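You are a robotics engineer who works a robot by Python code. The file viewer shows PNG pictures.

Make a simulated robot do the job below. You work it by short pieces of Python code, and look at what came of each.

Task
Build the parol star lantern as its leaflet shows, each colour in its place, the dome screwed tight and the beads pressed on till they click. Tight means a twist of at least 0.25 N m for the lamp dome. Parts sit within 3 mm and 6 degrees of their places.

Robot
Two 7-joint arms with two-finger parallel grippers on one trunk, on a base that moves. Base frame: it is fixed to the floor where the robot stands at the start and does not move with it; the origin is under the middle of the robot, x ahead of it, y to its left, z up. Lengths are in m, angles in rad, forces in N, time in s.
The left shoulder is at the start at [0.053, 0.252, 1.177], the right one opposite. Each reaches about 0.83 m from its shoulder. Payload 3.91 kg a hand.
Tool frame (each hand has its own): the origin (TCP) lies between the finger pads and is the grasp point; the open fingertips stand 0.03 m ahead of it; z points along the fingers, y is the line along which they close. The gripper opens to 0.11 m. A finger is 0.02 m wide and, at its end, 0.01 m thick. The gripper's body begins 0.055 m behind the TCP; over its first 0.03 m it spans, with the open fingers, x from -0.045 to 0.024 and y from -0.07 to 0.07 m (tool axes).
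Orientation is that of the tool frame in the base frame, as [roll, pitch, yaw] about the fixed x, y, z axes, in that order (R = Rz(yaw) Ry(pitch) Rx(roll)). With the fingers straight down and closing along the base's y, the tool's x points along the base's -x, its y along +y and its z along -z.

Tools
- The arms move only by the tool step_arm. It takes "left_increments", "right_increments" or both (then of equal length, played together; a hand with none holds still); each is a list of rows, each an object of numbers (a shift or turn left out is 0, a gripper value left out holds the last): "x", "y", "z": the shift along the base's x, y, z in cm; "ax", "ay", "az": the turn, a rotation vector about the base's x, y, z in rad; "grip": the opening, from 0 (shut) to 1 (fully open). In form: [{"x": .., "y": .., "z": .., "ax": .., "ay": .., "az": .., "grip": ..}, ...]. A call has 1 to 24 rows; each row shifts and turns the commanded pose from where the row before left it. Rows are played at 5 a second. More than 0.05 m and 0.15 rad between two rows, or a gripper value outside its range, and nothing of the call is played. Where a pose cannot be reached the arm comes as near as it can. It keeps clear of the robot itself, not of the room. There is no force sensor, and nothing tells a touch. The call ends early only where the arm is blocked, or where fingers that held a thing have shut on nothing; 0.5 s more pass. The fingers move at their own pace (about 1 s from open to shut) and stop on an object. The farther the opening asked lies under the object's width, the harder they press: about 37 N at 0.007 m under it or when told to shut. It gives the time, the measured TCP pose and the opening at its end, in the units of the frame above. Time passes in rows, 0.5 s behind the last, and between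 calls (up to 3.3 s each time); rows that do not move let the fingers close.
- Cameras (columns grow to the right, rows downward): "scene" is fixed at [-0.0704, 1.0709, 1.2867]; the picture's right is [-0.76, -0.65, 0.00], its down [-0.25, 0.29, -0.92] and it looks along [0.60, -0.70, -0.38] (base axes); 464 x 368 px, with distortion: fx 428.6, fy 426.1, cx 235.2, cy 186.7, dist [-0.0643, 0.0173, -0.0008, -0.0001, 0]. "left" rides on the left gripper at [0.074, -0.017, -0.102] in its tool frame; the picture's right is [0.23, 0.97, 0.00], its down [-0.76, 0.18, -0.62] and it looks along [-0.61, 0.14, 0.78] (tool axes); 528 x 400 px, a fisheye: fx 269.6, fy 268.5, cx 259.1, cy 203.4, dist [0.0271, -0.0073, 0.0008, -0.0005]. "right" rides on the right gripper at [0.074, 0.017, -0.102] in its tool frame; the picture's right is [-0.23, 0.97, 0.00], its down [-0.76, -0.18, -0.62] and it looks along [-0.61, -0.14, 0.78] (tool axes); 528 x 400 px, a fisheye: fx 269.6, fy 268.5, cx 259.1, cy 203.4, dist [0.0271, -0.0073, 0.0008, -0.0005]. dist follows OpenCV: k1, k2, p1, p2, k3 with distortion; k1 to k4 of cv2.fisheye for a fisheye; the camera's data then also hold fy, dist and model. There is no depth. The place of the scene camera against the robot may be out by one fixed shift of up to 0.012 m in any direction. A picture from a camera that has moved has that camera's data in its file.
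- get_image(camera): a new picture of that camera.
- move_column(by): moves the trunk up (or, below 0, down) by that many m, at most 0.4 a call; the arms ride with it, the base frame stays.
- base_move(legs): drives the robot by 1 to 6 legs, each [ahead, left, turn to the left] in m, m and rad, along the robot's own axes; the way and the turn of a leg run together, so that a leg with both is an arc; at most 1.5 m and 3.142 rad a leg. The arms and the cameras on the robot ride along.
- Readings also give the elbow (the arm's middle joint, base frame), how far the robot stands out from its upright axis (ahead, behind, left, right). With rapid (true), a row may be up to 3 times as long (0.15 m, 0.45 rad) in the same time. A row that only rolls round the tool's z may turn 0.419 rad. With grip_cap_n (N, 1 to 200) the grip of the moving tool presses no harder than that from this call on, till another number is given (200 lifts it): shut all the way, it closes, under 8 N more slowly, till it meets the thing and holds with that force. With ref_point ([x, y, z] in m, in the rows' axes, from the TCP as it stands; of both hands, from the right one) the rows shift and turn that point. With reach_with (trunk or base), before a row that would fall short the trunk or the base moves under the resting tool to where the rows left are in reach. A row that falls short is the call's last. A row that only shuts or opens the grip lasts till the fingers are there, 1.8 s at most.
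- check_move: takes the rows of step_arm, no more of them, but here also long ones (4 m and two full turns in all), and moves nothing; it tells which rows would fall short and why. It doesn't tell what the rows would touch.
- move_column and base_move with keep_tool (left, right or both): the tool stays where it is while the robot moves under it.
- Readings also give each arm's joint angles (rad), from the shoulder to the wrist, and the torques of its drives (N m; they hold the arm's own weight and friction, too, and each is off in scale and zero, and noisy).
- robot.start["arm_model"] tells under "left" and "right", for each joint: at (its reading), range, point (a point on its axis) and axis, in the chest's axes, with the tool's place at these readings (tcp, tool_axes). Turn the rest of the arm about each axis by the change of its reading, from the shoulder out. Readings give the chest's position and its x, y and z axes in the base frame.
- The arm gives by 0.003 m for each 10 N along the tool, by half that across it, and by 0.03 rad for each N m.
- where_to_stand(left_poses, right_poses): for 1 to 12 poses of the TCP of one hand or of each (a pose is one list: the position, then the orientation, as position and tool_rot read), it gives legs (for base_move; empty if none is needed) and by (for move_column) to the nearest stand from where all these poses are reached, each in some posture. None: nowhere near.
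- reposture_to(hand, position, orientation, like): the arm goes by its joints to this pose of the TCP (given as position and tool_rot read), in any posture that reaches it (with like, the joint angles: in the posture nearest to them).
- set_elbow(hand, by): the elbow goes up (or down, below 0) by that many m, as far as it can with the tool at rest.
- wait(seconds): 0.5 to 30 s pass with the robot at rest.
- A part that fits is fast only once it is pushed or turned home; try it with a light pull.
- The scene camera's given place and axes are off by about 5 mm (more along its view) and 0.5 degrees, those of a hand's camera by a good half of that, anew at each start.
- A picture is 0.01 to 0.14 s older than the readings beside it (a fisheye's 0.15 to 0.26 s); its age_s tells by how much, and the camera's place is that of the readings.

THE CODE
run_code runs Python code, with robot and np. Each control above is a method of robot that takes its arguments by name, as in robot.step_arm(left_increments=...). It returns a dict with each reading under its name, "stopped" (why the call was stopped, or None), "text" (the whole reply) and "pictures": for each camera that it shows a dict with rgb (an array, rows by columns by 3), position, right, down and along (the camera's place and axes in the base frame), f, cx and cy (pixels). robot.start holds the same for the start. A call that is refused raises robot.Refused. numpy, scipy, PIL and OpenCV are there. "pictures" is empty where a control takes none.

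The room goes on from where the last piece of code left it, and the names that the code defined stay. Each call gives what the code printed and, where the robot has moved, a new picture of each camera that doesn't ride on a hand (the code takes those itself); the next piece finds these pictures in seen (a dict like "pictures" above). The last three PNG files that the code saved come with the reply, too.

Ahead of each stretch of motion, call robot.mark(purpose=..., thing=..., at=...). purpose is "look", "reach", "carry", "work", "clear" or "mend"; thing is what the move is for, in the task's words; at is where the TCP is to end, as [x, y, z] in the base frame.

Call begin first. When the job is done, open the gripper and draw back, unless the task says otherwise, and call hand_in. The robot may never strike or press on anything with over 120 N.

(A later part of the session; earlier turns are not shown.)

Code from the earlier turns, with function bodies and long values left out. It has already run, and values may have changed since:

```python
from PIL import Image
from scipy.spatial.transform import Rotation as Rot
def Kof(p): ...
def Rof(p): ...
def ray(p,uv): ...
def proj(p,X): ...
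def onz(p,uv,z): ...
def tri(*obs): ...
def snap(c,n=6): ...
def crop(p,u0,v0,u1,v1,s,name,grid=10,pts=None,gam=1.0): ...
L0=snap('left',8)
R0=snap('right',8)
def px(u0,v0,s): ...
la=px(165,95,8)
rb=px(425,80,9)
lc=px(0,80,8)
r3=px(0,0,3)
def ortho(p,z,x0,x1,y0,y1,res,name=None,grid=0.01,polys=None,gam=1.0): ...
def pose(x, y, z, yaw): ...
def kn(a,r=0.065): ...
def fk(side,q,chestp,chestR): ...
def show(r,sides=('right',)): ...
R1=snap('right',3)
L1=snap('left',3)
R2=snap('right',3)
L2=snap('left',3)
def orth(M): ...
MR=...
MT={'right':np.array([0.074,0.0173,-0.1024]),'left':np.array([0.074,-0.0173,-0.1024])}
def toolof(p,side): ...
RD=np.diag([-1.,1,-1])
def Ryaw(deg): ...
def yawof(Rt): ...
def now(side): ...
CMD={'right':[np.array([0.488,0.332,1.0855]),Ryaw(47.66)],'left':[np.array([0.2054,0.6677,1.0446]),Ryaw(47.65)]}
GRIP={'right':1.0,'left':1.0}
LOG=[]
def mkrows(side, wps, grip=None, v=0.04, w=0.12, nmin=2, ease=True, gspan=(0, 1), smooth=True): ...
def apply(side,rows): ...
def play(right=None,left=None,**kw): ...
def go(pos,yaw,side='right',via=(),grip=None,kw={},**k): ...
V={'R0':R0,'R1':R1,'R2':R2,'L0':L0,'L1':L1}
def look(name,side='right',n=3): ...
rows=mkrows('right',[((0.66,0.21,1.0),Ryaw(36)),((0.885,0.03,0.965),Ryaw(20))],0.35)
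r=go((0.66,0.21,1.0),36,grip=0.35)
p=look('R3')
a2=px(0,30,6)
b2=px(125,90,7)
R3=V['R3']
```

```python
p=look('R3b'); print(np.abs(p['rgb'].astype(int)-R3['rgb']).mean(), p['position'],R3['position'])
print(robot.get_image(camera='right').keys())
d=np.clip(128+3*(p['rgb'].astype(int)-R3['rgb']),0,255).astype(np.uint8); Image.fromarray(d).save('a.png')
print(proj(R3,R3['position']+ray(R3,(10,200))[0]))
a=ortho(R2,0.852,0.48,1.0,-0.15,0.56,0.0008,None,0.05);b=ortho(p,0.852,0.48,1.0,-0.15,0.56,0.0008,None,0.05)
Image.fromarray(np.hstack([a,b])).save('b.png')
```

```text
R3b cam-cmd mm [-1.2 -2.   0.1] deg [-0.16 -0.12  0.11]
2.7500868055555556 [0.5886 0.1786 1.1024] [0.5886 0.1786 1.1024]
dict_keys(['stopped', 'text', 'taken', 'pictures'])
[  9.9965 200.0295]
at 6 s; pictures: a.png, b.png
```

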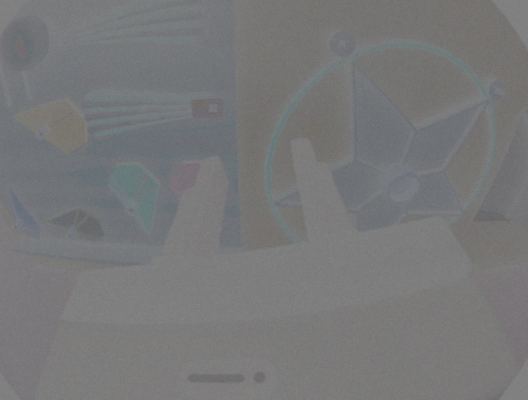

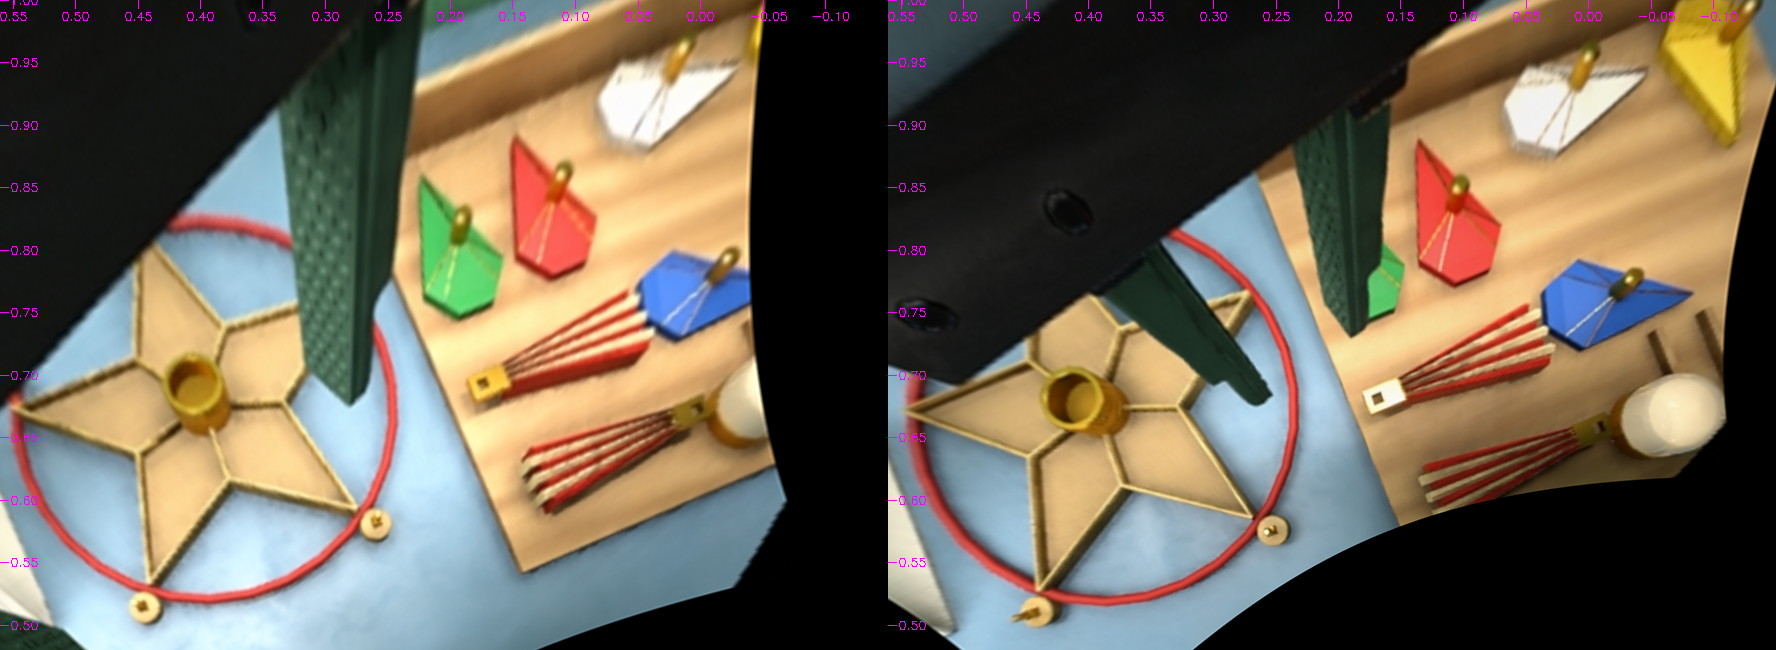

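```python
del V['R2']
def go(pos,yaw,side='right',via=(),grip=None,kw={},settle=1,**k):
    R_=lambda y:Ryaw(y) if np.isscalar(y) else y
    rows=mkrows(side,[(a,R_(b)) for a,b in via]+[(pos,R_(yaw))],grip,**k)+[{'x':0.0}]*settle
    return play(**{side:rows},**kw)
r=go((0.906,0.027,0.955),20,grip=0.3)
p=look('R4'); crop(p,0,0,528,300,3,'a.png',50)
```

```text
t=8.8 right cmd [0.906 0.027 0.955] [ 0.  0. 20.] err mm [-2.5 -0.1  2.2] deg [ 0.14  0.05 -0.08] gap 0.0325
   q [2.211, 1.346, -1.545, 1.316, -1.58, 1.707, -2.688] tau [10.82, -1.97, 9.08, 0.64, 0.2, -0.15, -0.05] elbow [0.6707, -0.1712, 1.1048] chest z 1.1023
R4 cam-cmd mm [-0.9 -0.1  1.5] deg [ 0.01  0.03 -0.04]
at 9 s; pictures: scene, a.png
```

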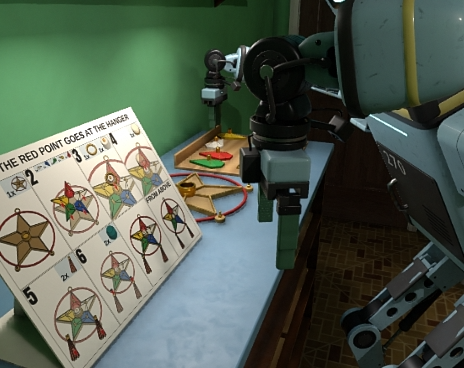

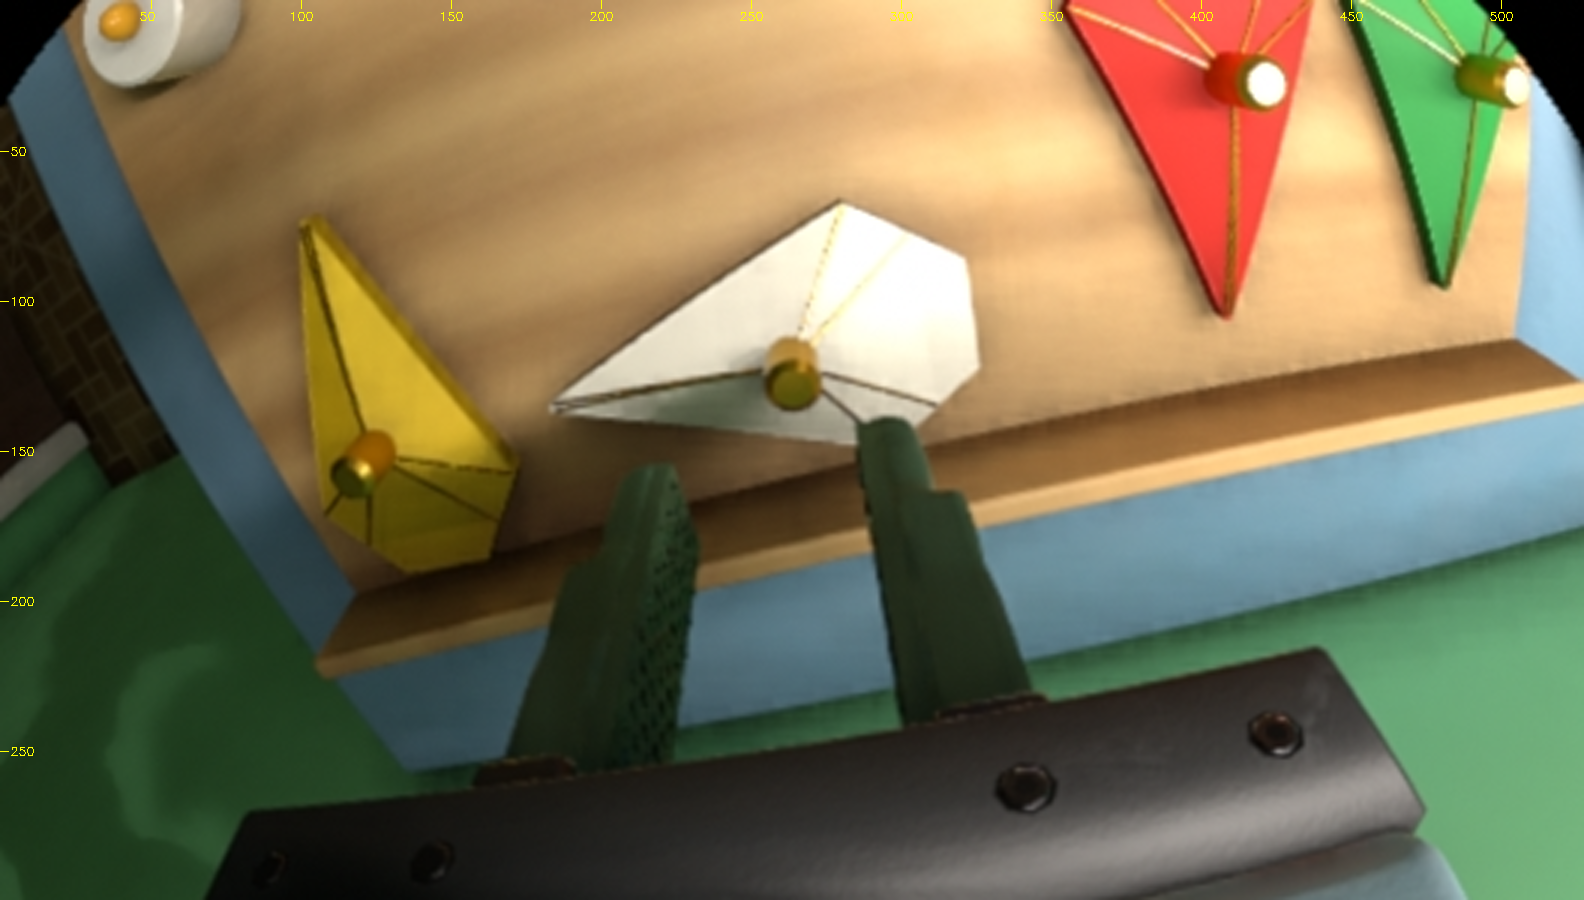

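```python
R4=V['R4']
crop(R4,90,55,340,200,6,'a.png')
crop(R3,0,85,240,265,6,'b.png')
crop(R3,260,20,520,235,6,'c.png')
```

```text
at 9 s; pictures: a.png, b.png, c.png
```

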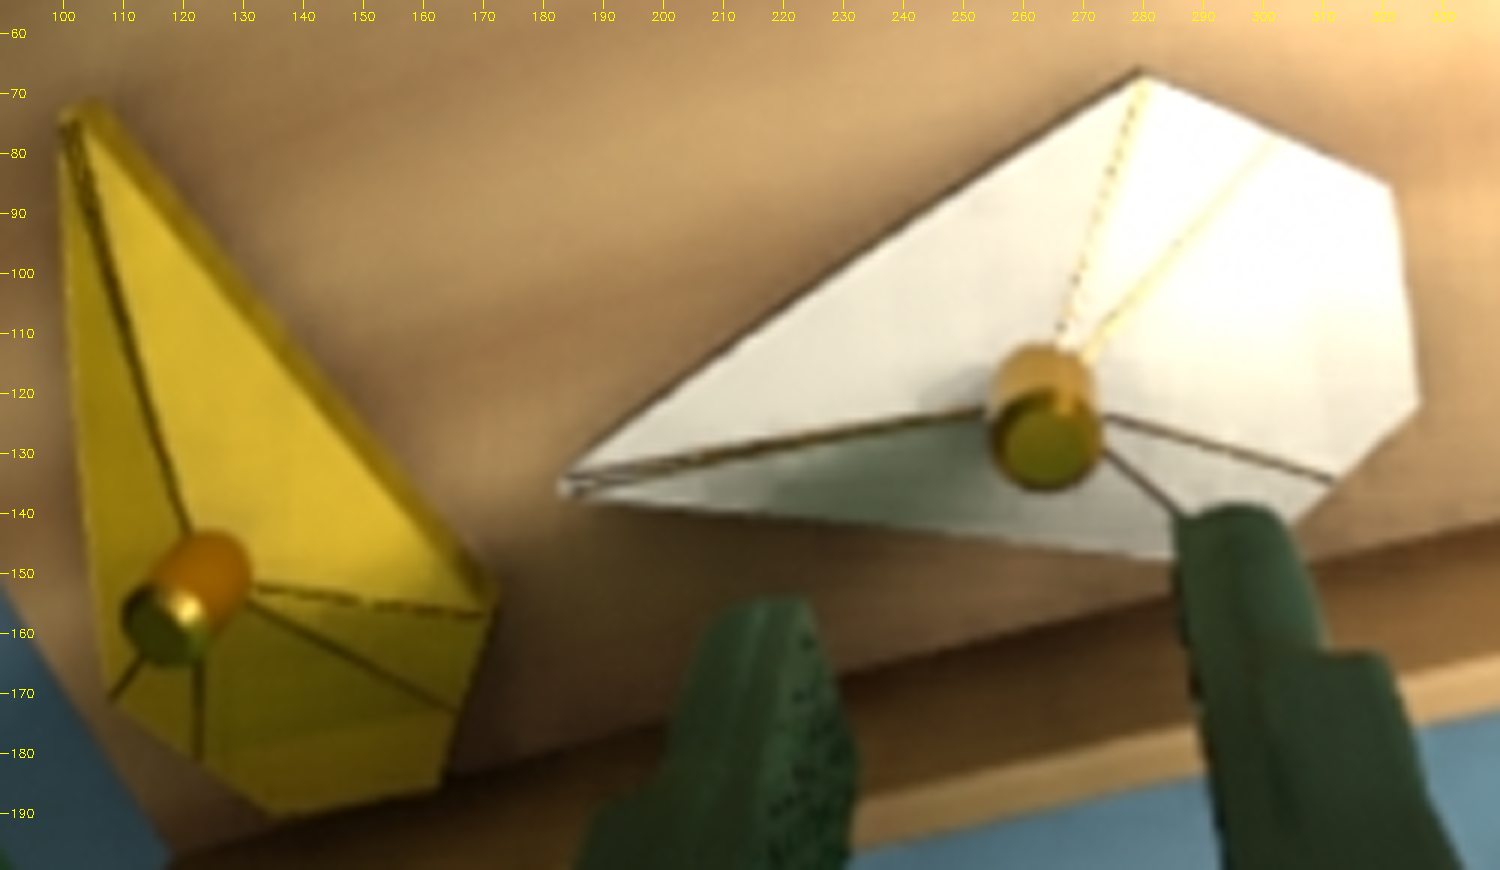

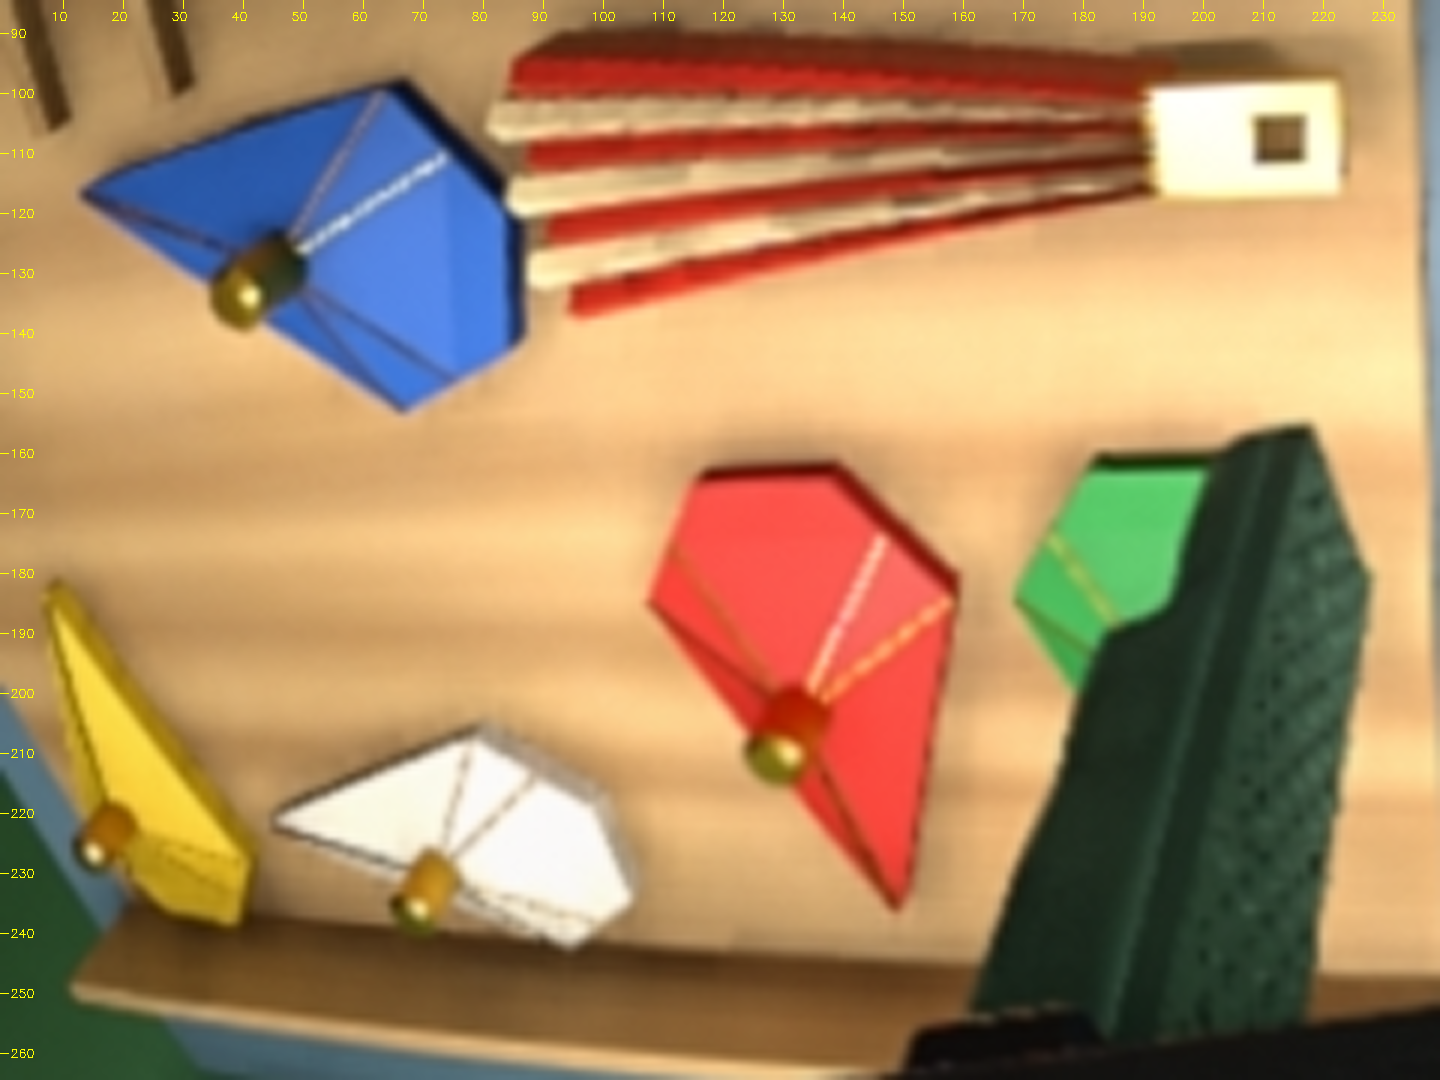

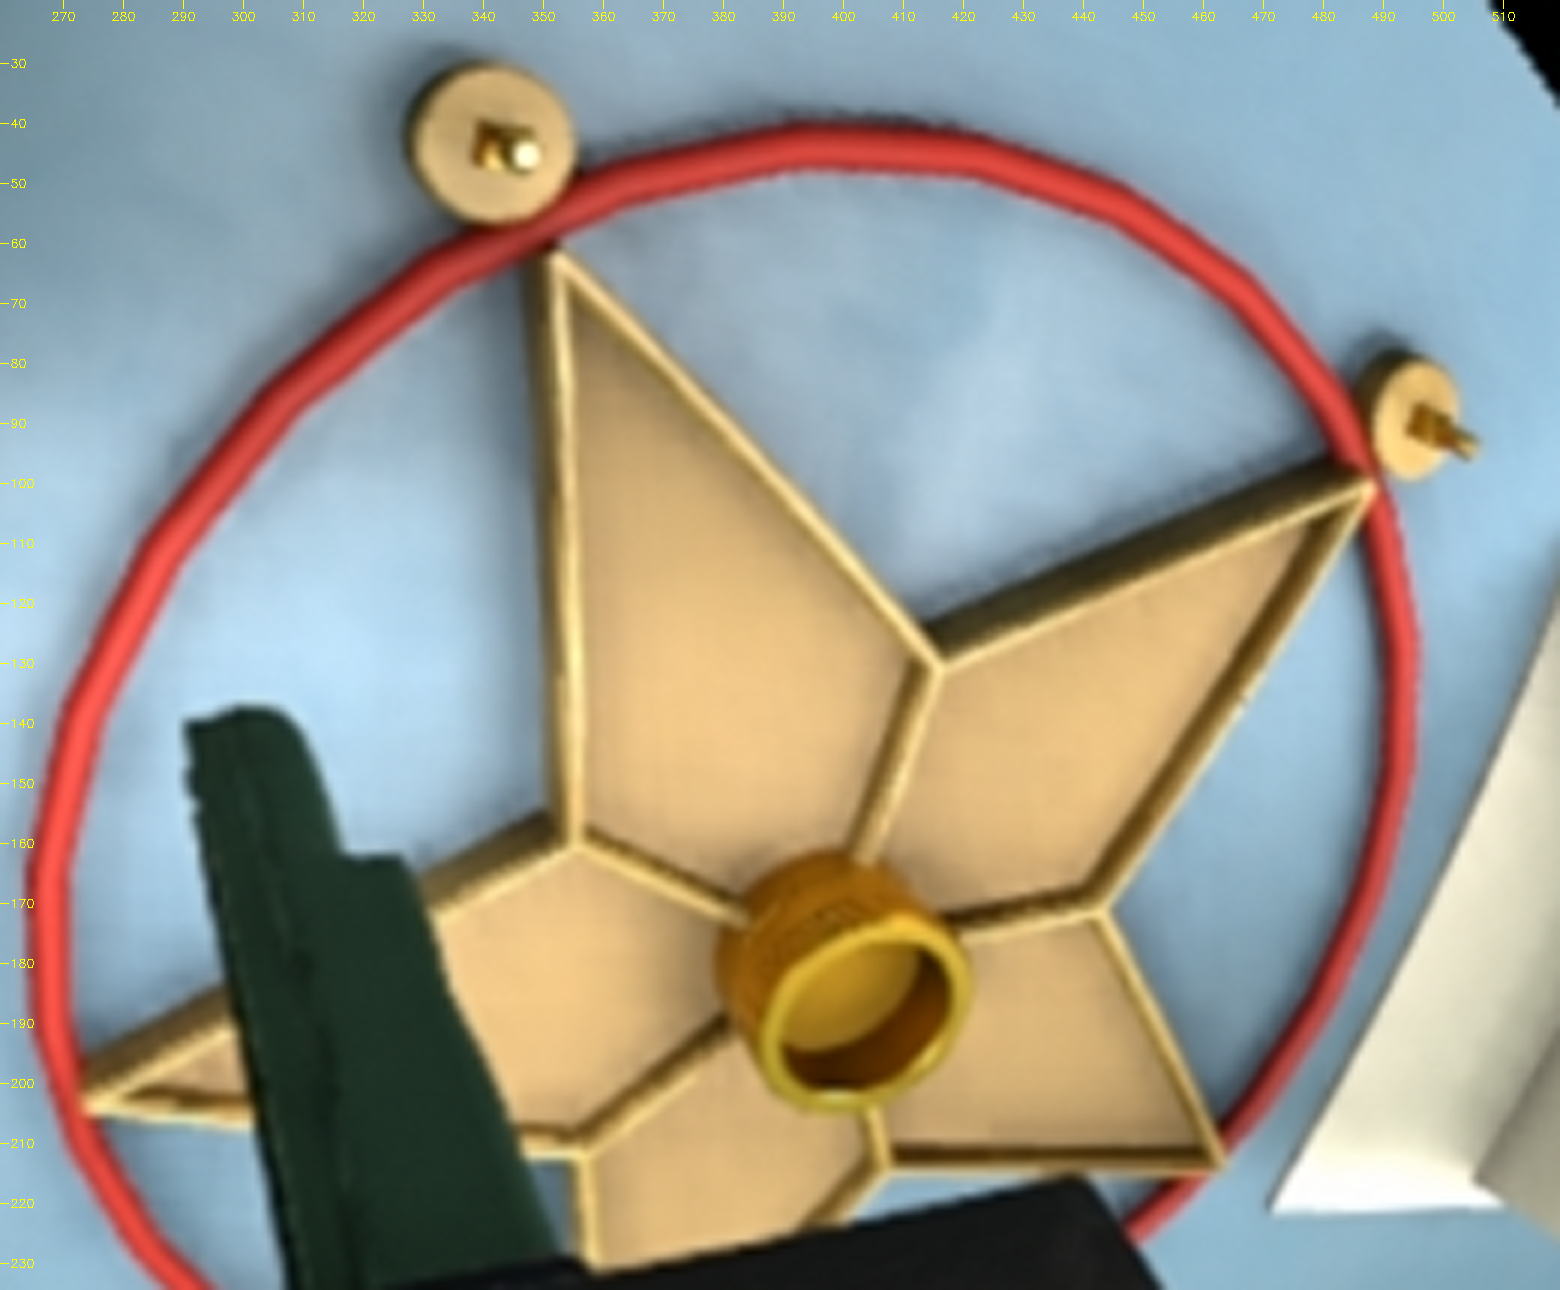

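```python
from scipy.optimize import least_squares
a4=px(90,55,6); b3=px(0,85,6); c3=px(260,20,6)
PAR={}; PRI={}
def par(n,v,s=None):
    PAR[n]=float(v)
    if s: PRI[n]=(float(v),s)
for s in ('right','left'):
    for k in 'xyz': par(s+'t'+k,0,0.002); par(s+'r'+k,0,0.004)
for n,v in dict(sx=.675,sy=.388,sa=np.radians(19),Rt=.148,Ri=.063,zr=.86,Rp=.166,zp=.857,zpin=.872,zh=.878,pa=.06,pxs=-.018,pw=.034,pxi=-.045,pwi=.015,ze=.853,zk=.88).items(): par(n,v,0.05)
par('fw',0.01,0.001); par('fe',0,0.0004); par('fz',0.03,0.0005); par('fx',0,0.0003)
for c,(x,y,a) in dict(white=(.91,.027,-70),red=(.825,.11,24),green=(.795,.185,24),yellow=(.945,-.09,194),blue=(.757,-.005,-85)).items(): par(c+'x',x,.05);par(c+'y',y,.05);par(c+'a',np.radians(a),.5)
ANG=dict(R=0,Y=72,G=144,B=216,W=288,RY=36,YG=108,GB=180,BW=252,WR=324)
def rz(a): return np.array([[np.cos(a),-np.sin(a),0],[np.sin(a),np.cos(a),0],[0,0,1]])
def starpt(Q,r,a,z,f='s'): t=Q[f+'a']+np.radians(a); return np.array([Q[f+'x']+r*np.cos(t),Q[f+'y']+r*np.sin(t),z])
def ploc(Q,k): return np.array({'tip':(Q['pa'],0,Q['ze']),'sl':(Q['pxs'],Q['pw'],Q['ze']),'sr':(Q['pxs'],-Q['pw'],Q['ze']),'il':(Q['pxi'],Q['pwi'],Q['ze']),'ir':(Q['pxi'],-Q['pwi'],Q['ze']),'knob':(0,0,Q['zk'])}[k])
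def point(Q,n):
    a=n.split('.'); f=a[2] if len(a)>2 else 's'
    if a[0]=='tip': return starpt(Q,Q['Rt'],ANG[a[1]],Q['zr'],f)
    if a[0]=='in': return starpt(Q,Q['Ri'],ANG[a[1]],Q['zr'],f)
    if a[0]=='post': return starpt(Q,Q['Rp'],ANG[a[1]],Q['zp'],f)
    if a[0]=='pin': return starpt(Q,Q['Rp'],ANG[a[1]],Q['zpin'],f)
    if a[0]=='hub': return starpt(Q,0,0,Q['zh'],f)
    if a[0]=='free': return np.array([Q[a[1]+k] for k in 'xyz'])
    return rz(Q[a[0]+'a'])@ploc(Q,a[1])+[Q[a[0]+'x'],Q[a[0]+'y'],0]
def mount(Q,s): return MT[s]+[Q[s+'t'+k] for k in 'xyz'], MR[s]@Rot.from_rotvec([Q[s+'r'+k] for k in 'xyz']).as_matrix()
def tpose(v,Q=None):
    Q=Q or PAR; p=V[v]
    if 'T' not in p: p['T']=toolof(p,p['side'])
    t,Rt=p['T']
    return t+[Q.get(v+'t'+k,0) for k in 'xyz'], Rot.from_rotvec([Q.get(v+'r'+k,0) for k in 'xyz']).as_matrix()@Rt
def cam(v,Q=None,tool=False):
    Q=Q or PAR; p=V[v]; mt,mr=mount(Q,p['side'])
    t,Rt=(np.zeros(3),np.eye(3)) if tool else tpose(v,Q)
    q=dict(p); Rc=Rt@mr; q.update(position=t+Rt@mt,right=Rc[:,0],down=Rc[:,1],along=Rc[:,2]); return q
OBS=[]; FOBS=[]; EXTRA={}
def addview(v,st=0.0007,sr=0.0015):
    if v+'tx' not in PAR:
        for k in 'xyz': par(v+'t'+k,0,st); par(v+'r'+k,0,sr)
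def ob(v,f,d,s=0.5):
    addview(v)
    for n,q in d.items():
        if n.startswith('free') and n[5:]+'x' not in PAR:
            for k,x in zip('xyz',onz(V[v],f(*q),0.86)): par(n[5:]+k,x,0.1)
        OBS.append((v,n,np.array(f(*q)),s))
ob('R0',rb,{'post.B':(283,457),'post.G':(873,152),'tip.B':(330,495),'tip.G':(858,232),'tip.W':(218,1106),'in.GB':(630,552),'in.BW':(455,790),'in.YG':(797,603),'in.RY':(722,843),'hub':(674,794)})
ob('R0',r3,{'blue.knob':(1021,691),'blue.tip':(926,689)},0.7)
ob('L0',la,{'post.B':(174,250),'post.G':(1220,146),'tip.B':(240,323),'tip.G':(1164,238),'tip.W':(194,990),'tip.Y':(1390,897),'in.GB':(730,528),'in.BW':(463,737),'in.YG':(1045,690),'in.RY':(945,953),'in.WR':(625,982),'hub':(760,838)})
ob('L0',lc,{'blue.knob':(452,947),'blue.tip':(323,864),'blue.sr':(527,783),'green.ir':(1070,982),'green.il':(1163,973),'green.sl':(1272,1045),'green.sr':(1035,1075),'free.flame':(155,1035)},0.7)
ob('R3',c3,{'post.B':(496,143),'pin.B':(525,154),'post.G':(1416,419),'tip.B':(556,257),'tip.G':(1371,486),'tip.W':(86,1107),'tip.Y':(1222,1167),'in.GB':(940,668),'in.BW':(574,847),'in.YG':(1104,911),'in.RY':(884,1170),'in.WR':(583,1153),'hub':(866,1017)})
ob('R3',b3,{'blue.knob':(238,300),'blue.tip':(80,194),'blue.sr':(388,90),'blue.sl':(404,412),'blue.il':(508,350),'red.knob':(776,761),'red.tip':(898,910),'red.sr':(647,603),'red.ir':(696,481),'red.il':(831,477),'red.sl':(953,598),'green.ir':(1088,471),'green.sr':(1014,600),
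 'white.knob':(417,914),'white.tip':(273,823),'white.sr':(473,738),'white.sl':(570,948),'white.il':(632,903),'yellow.knob':(94,851),'yellow.tip':(47,594),'yellow.sr':(247,862),'yellow.ir':(237,924)},0.6)
ob('R4',a4,{'white.knob':(1046,449),'white.tip':(560,487),'white.sr':(1142,76),'white.ir':(1391,187),'white.il':(1421,403),'yellow.knob':(157,630),'yellow.tip':(68,118),'yellow.sr':(489,617),'yellow.ir':(439,788),'yellow.il':(280,818),'yellow.sl':(108,703)},0.5)
ob('R4',r3,{'red.knob':(1265,83),'red.tip':(1227,319),'green.knob':(1515,85),'green.tip':(1445,290),'free.flame':(119,21)},0.7)
FOBS+=[('R0',.110,1,-1,b2(256,553)),('R0',.110,-1,-1,b2(343,735)),('R0',.110,1,1,r3(1067,388)),('R0',.110,-1,1,r3(1070,470)),
 ('R3',.0385,1,-1,b3(1311,425)),('R3',.0385,-1,-1,b3(1372,575)),('R3',.0385,1,1,c3(184,720)),
 ('R4',.033,1,-1,a4(806,597)),('R4',.033,-1,-1,a4(860,755)),('R4',.033,1,1,a4(1172,517)),
 ('L0',.110,1,-1,lc(1293,371)),('L0',.110,-1,-1,lc(1287,612)),('L0',.110,1,1,r3(1060,502)),('L0',.110,-1,1,la(1417,775))]
def resid(Q,detail=False):
    C={}; out=[]; lab=[]
    for v,n,uv,s in OBS:
        if v not in C: C[v]=cam(v,Q)
        out.append((proj(C[v],point(Q,n))-uv)/s); lab.append((v,n,s))
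    CT={}
    for v,g,sx,sy,uv in FOBS:
        if v not in CT: CT[v]=cam(v,Q,True)
        out.append((proj(CT[v],[Q['fx']+sx*Q['fw'],sy*(g/2+Q['fe']),Q['fz']])-uv)/0.8); lab.append((v,f'finger{sx}{sy}',.8))
    for k,fn in EXTRA.items(): out.append(fn(Q,C))
    if detail: return list(zip(lab,out))
    out.append(np.array([(Q[n]-m)/s for n,(m,s) in PRI.items()])); return np.concatenate(out)
def solve(names=None,thr=1.2,quiet=False):
    names=names or list(PAR); x0=np.array([PAR[n] for n in names])
    f=lambda x:resid({**PAR,**dict(zip(names,x))})
    s=least_squares(f,x0,x_scale=0.001,loss='soft_l1',f_scale=2.0,max_nfev=30); PAR.update(zip(names,map(float,s.x)))
    global SD; SD=dict(zip(names,np.sqrt(np.diag(np.linalg.inv(s.jac.T@s.jac)))))
    if not quiet:
        d=resid(PAR,True); print('rms px',np.sqrt(np.mean([(e*l[2])**2 for l,e in d])))
        print([(l[:2],(e*l[2]).round(1)) for l,e in d if np.abs(e*l[2]).max()>thr])
def pp(*pre):
    print('; '.join(f"{n}={np.degrees(PAR[n]):.2f}d({np.degrees(SD.get(n,0)):.2f})" if (n[-1]=='a' and n!='pa') or (n[-2:] in('rx','ry','rz')) else f"{n}={PAR[n]*1000:.1f}({SD.get(n,0)*1000:.1f})" for n in PAR if not pre or n.startswith(pre)))
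solve(); pp()
```

```text
rms px 0.37997144399032884
[(('L0', 'green.ir'), array([-1.5,  0.5])), (('R0', 'finger-1-1'), array([-0. , -1.6])), (('R0', 'finger-11'), array([0.2, 1.3]))]
righttx=-1.9(0.6); rightrx=-0.13d(0.12); rightty=0.3(0.3); rightry=0.10d(0.10); righttz=2.3(0.9); rightrz=-0.08d(0.10); lefttx=-1.2(0.7); leftrx=-0.29d(0.17); leftty=1.5(0.5); leftry=-0.17d(0.14); lefttz=0.4(0.9); leftrz=-0.11d(0.12); sx=670.4(1.0); sy=384.9(0.9); sa=19.07d(0.12); Rt=144.4(0.5); Ri=62.4(0.3); zr=864.9(1.5); Rp=162.8(0.6); zp=860.9(1.6); zpin=875.6(2.1); zh=882.6(1.6); pa=64.0(0.4); pxs=-19.4(0.3); pw=33.2(0.2); pxi=-45.7(0.3); pwi=14.3(0.2); ze=865.9(1.3); zk=890.4(1.2); fw=9.1(0.2); fe=0.5(0.2); fz=29.9(0.5); fx=0.0(0.3); whitex=900.3(1.0); whitey=30.0(0.7); whitea=-69.77d(0.26); redx=811.5(0.9); redy=117.6(0.6); reda=22.09d(0.39); greenx=782.0(0.9); greeny=189.6(0.7); greena=22.04d(0.62); yellowx=933.7(1.2); yellowy=-78.4(0.9); yellowa=196.78d(0.32); bluex=749.6(0.9); bluey=0.1(0.8); bluea=-84.88d(0.47); R0tx=-0.2(0.7); R0rx=-0.05d(0.08); R0ty=0.1(0.6); R0ry=-0.00d(0.08); R0tz=-0.1(0.6); R0rz=0.08d(0.08); L0tx=0.5(0.7); L0rx=-0.02d(0.08); L0ty=-0.3(0.7); L0ry=-0.04d(0.09); L0tz=0.3(0.7); L0rz=-0.01d(0.08); flamex=813.0(1.1); flamey=-132.6(2.1); flamez=888.8(2.4); R3tx=-0.5(0.6); R3rx=0.05d(0.08); R3ty=0.5(0.5); R3ry=0.03d(0.08); R3tz=0.2(0.6); R3rz=-0.02d(0.07); R4tx=0.2(0.6); R4rx=-0.02d(0.08); R4ty=-0.2(0.6); R4ry=-0.01d(0.08); R4tz=-0.4(0.6); R4rz=-0.02d(0.08)
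at 9 s; pictures: none, as the robot has not moved
```

```python
def circ(c,r,n=40): a=np.linspace(0,2*np.pi,n,endpoint=False); return np.array(c)+np.c_[r*np.cos(a),r*np.sin(a),0*a]
def line(a,b,n=20): return np.linspace(a,b,n)
def poly(P_,n=15): return np.vstack([line(P_[i],P_[(i+1)%len(P_)],n) for i in range(len(P_))])
X=[]
for c in ['white','red','green','yellow','blue']:
    k=point(PAR,c+'.knob'); X+= [circ(k,0.006,20),circ([k[0],k[1],0.876],0.006,20),poly([point(PAR,c+'.'+n) for n in ['tip','sl','il','ir','sr']])]
X=np.vstack(X)
crop(R4,345,0,525,115,8,'a.png',pts=proj(cam('R4'),X))
crop(R3,0,85,180,250,8,'b.png',pts=proj(cam('R3'),X))
```

```text
at 9 s; pictures: a.png, b.png
```

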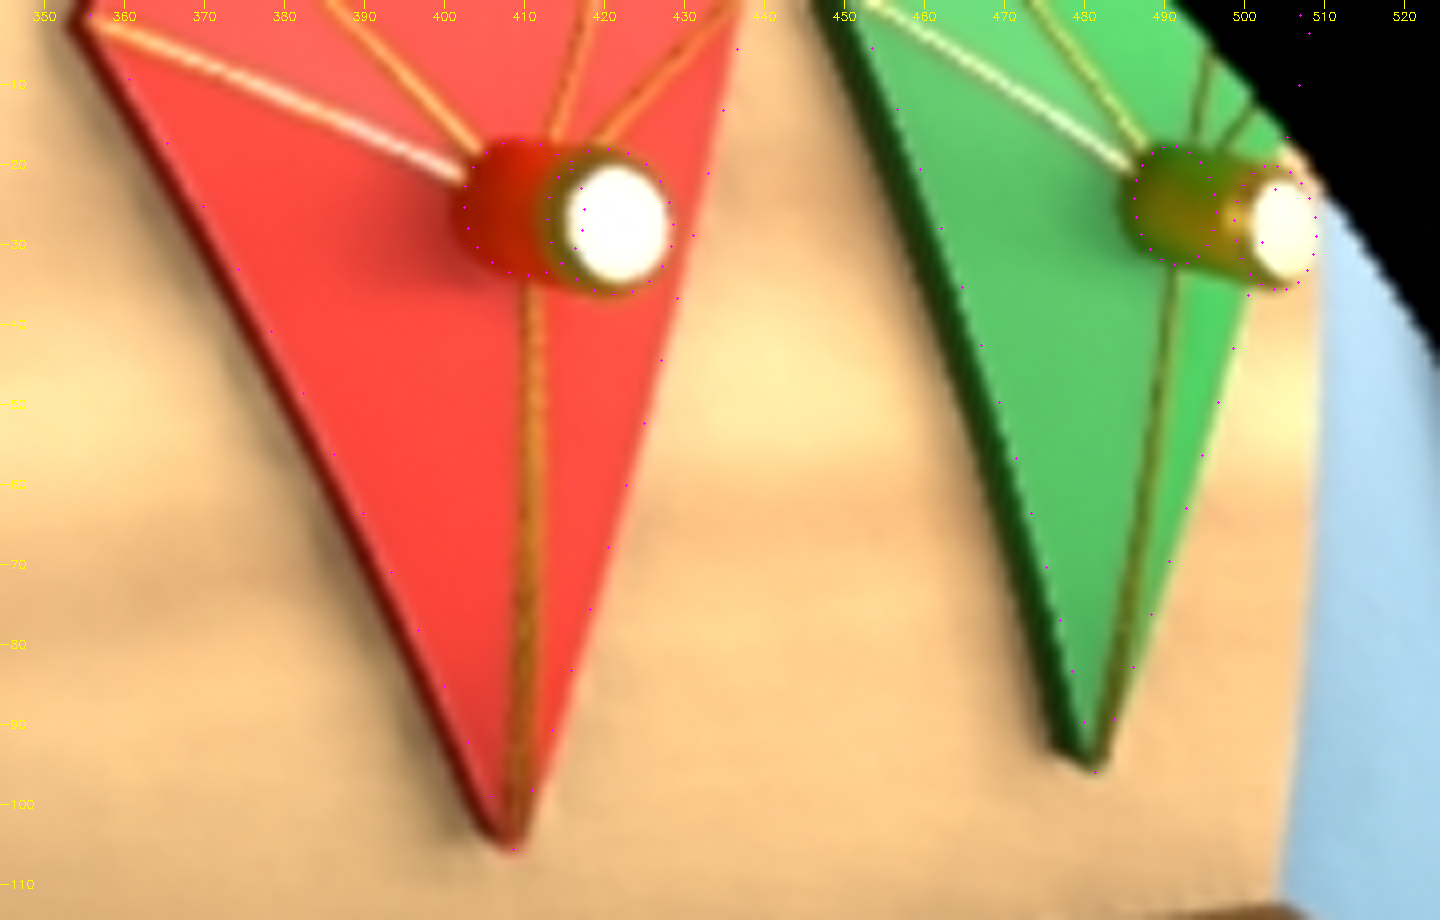

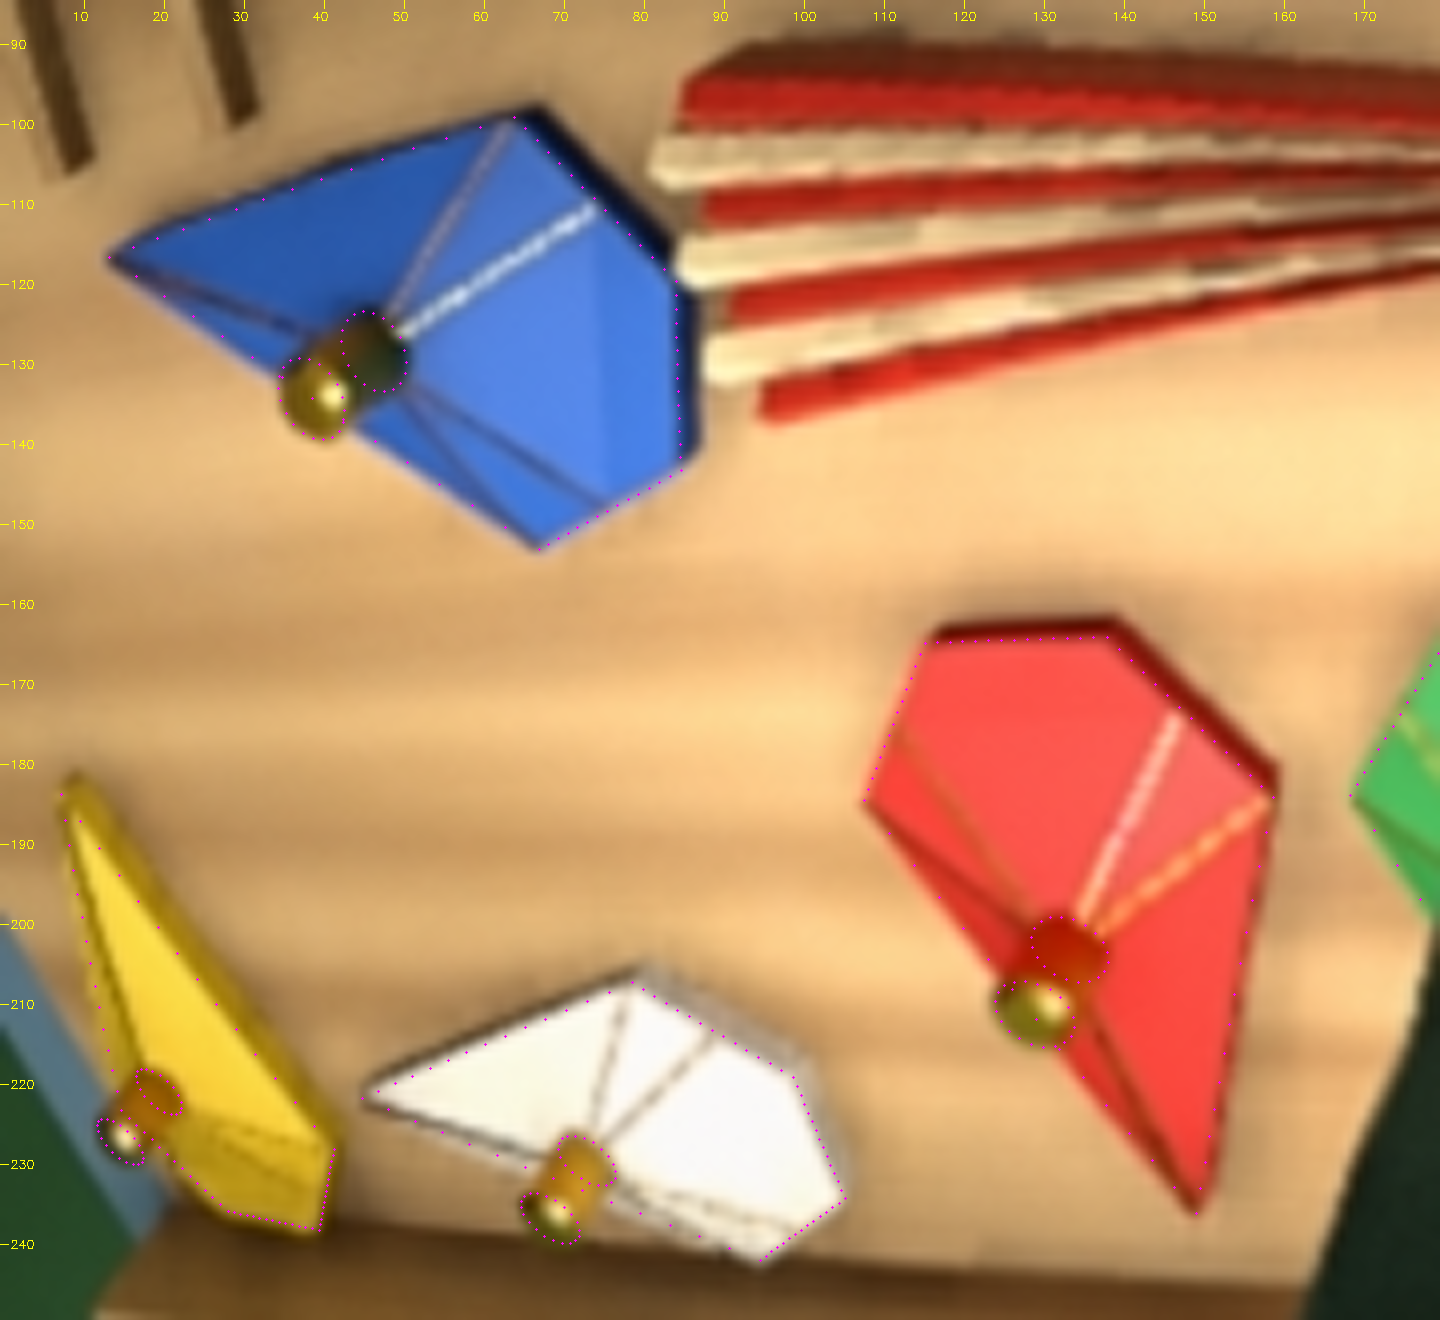

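```python
def sync(v,g=0.6,gz=None):
    s=V[v]['side']; t,Rt=tpose(v); d=t-CMD[s][0]
    CMD[s][0]=CMD[s][0]+d*np.array([g,g,g if gz is None else gz]); CMD[s][1]=Rot.from_rotvec(g*Rot.from_matrix(Rt@CMD[s][1].T).as_rotvec()).as_matrix()@CMD[s][1]
sync('R4')
k=point(PAR,'white.knob')
r=go((k[0],k[1],0.908),20,grip=0.24,v=0.02)
p=look('R5')
r=play(right=[{'grip':0.0}],grip_cap_n=25)
p=look('R6')
crop(V['R5'],140,50,370,210,6,'a.png',pts=proj(cam('R5'),X)); crop(V['R6'],140,50,370,210,6,'b.png',pts=proj(cam('R6'),X))
```

```text
t=10.0 right cmd [0.9003 0.03   0.908 ] [ 0.  0. 20.] err mm [-0.4 -0.6 -1.8] deg [ 0.03  0.01 -0.08] gap 0.0263
   q [2.108, 1.363, -1.569, 1.356, -1.571, 1.58, -2.665] tau [10.94, 0.41, 9.13, 0.95, 0.24, -0.2, -0.08] elbow [0.6684, -0.1746, 1.0939] chest z 1.1023
R5 cam-cmd mm [ 1.4 -0.6 -1.7] deg [ 0.01 -0.08 -0.08]
t=11.1 right cmd [0.9003 0.03   0.908 ] [ 0.  0. 20.] err mm [-1.7 -1.5 -1.5] deg [ 0.05 -0.04 -0.14] gap 0.0118
   q [2.108, 1.365, -1.567, 1.36, -1.573, 1.578, -2.663] tau [9.79, 0.06, 8.6, 1.17, 0.33, -0.26, -0.06] elbow [0.6696, -0.1783, 1.091] chest z 1.1023
R6 cam-cmd mm [ 0.8 -1.9 -1.9] deg [ 0.15 -0.24 -0.09]
at 11 s; pictures: scene, a.png, b.png
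```

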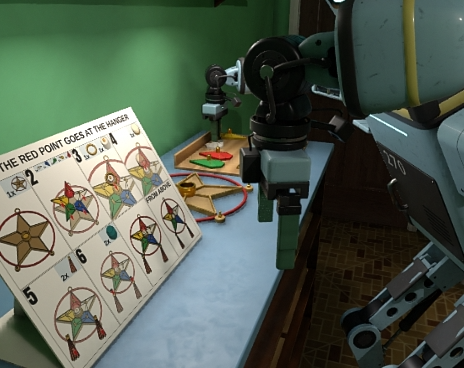

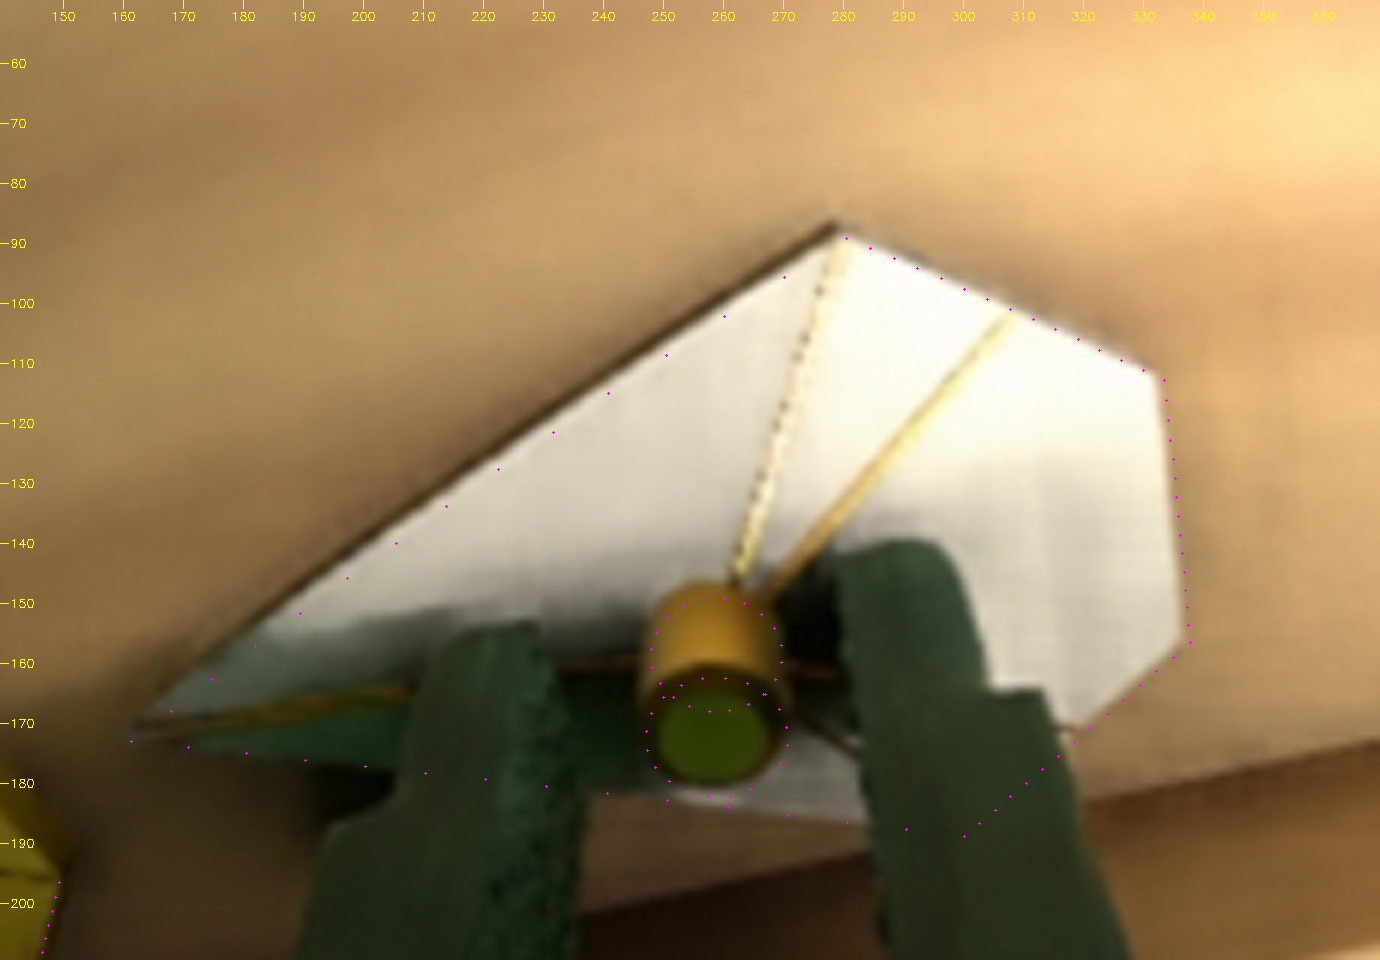

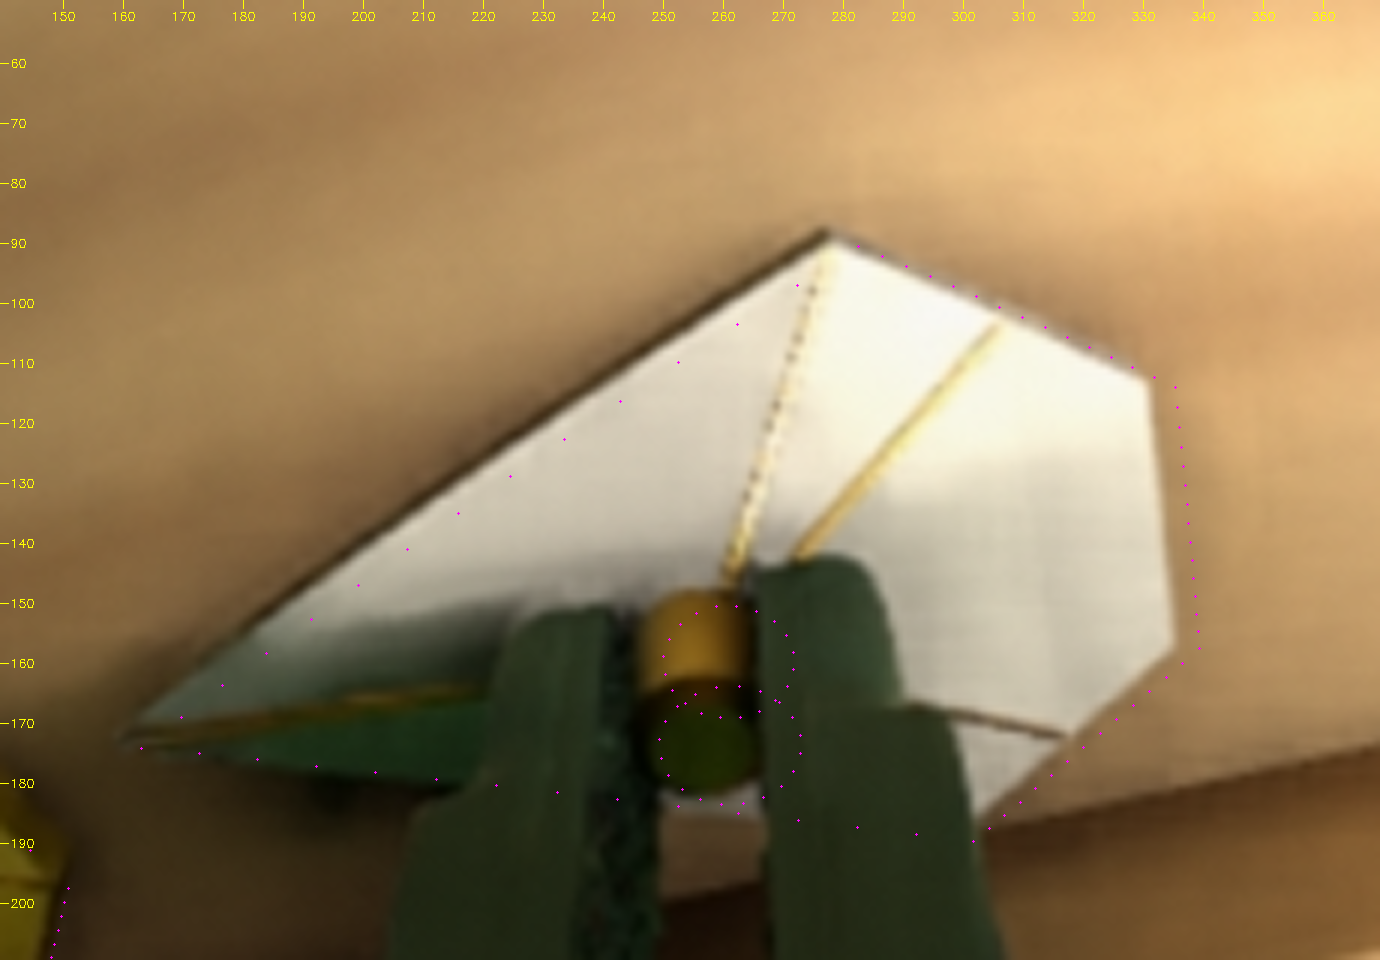

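```python
a5=px(140,50,6)
ob('R5',a5,{'white.knob':(712,737),'white.tip':(130,726),'white.sr':(838,234),'white.ir':(1158,374),'white.il':(1187,640)})
POCK=dict(white='W',blue='B',green='G',yellow='Y',red='R'); RHO=0.0702
def target(c,f='s'): return starpt(PAR,RHO,ANG[POCK[c]],0,f)[:2], np.degrees(PAR[f+'a'])+ANG[POCK[c]]
xy,a=target('white'); print(xy,a)
robot.mark(purpose='carry',thing='white point',at=[*xy,0.905])
c0=CMD['right'][0]; yaw=20+(a-360)-np.degrees(PAR['whitea'])
r=go((*xy,0.934),yaw,via=[(c0+[0,0,0.03],20),(c0+[-0.012,0.015,0.055],21),((xy[0]+0.015,xy[1]-0.025,0.955),yaw)],v=0.03)
p=look('R7'); crop(p,0,0,528,300,3,'a.png',50)
```

```text
[0.7127 0.3289] 307.06828436652586
STOPPED time_s: 14.7
left_position: [0.2048, 0.6648, 1.0444]
left_tool_rot: [-3.141, 0.002, -2.31]
left_finger_gap: 0.1102
left_joint angles: [-0.019, 2.293, 0.614, 1.82, 2.145, -1.374, 0.6]
left_joint torques: [11.61, 4.26, 6.54, -2.34, -0.24, 0.05, 0.2]
left_elbow: [-0.0879, 0.5706, 1.2794]
right_position: [0.7133, 0.3275, 0.9327]
right_tool_rot: [3.14, 0.001, -2.502]
right_finger_gap: 0.0
right_joint angles: [2.138, 0.761, -1.539, 1.546, -1.545, 1.628, -2.162]
right_joint torques: [17.37, 0.27, 9.49, 0.89, 0.24, -0.25, -0.14]
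right_elbow: [0.6969, 0.0213, 1.105]
right joints allow a turn about the tool's z of: [5.061, -0.698]
trunk travel left (down, up): [-0.357, 0.157]
robot x, y, heading: [0.1305, 0.0835, 0.834]
stands out: [0.624, 0.305, 0.571, 0.529]
chest position: [0.1697, 0.1232, 1.1028]
chest axes: [[0.5819, 0.6382, -0.5041], [-0.7389, 0.6738, 0.0001], [0.3397, 0.3725, 0.8636]]
stopped in row 16 (right hand): the held thing left the tool; the commanded pose is now the measured one
t=14.7 right cmd [0.7127 0.3289 0.934 ] [ 0.   0.  36.8] err mm [ 0.6 -1.4 -1.3] deg [ 0.11  0.01 -0.19] gap 0.0
   q [2.138, 0.761, -1.539, 1.546, -1.545, 1.628, -2.162] tau [17.37, 0.27, 9.49, 0.89, 0.24, -0.25, -0.14] elbow [0.6969, 0.0213, 1.105] chest z 1.1028
R7 cam-cmd mm [ 0.7 -1.5 -0.1] deg [ 0.06 -0.2  -0.12]
at 15 s; pictures: scene, a.png
```

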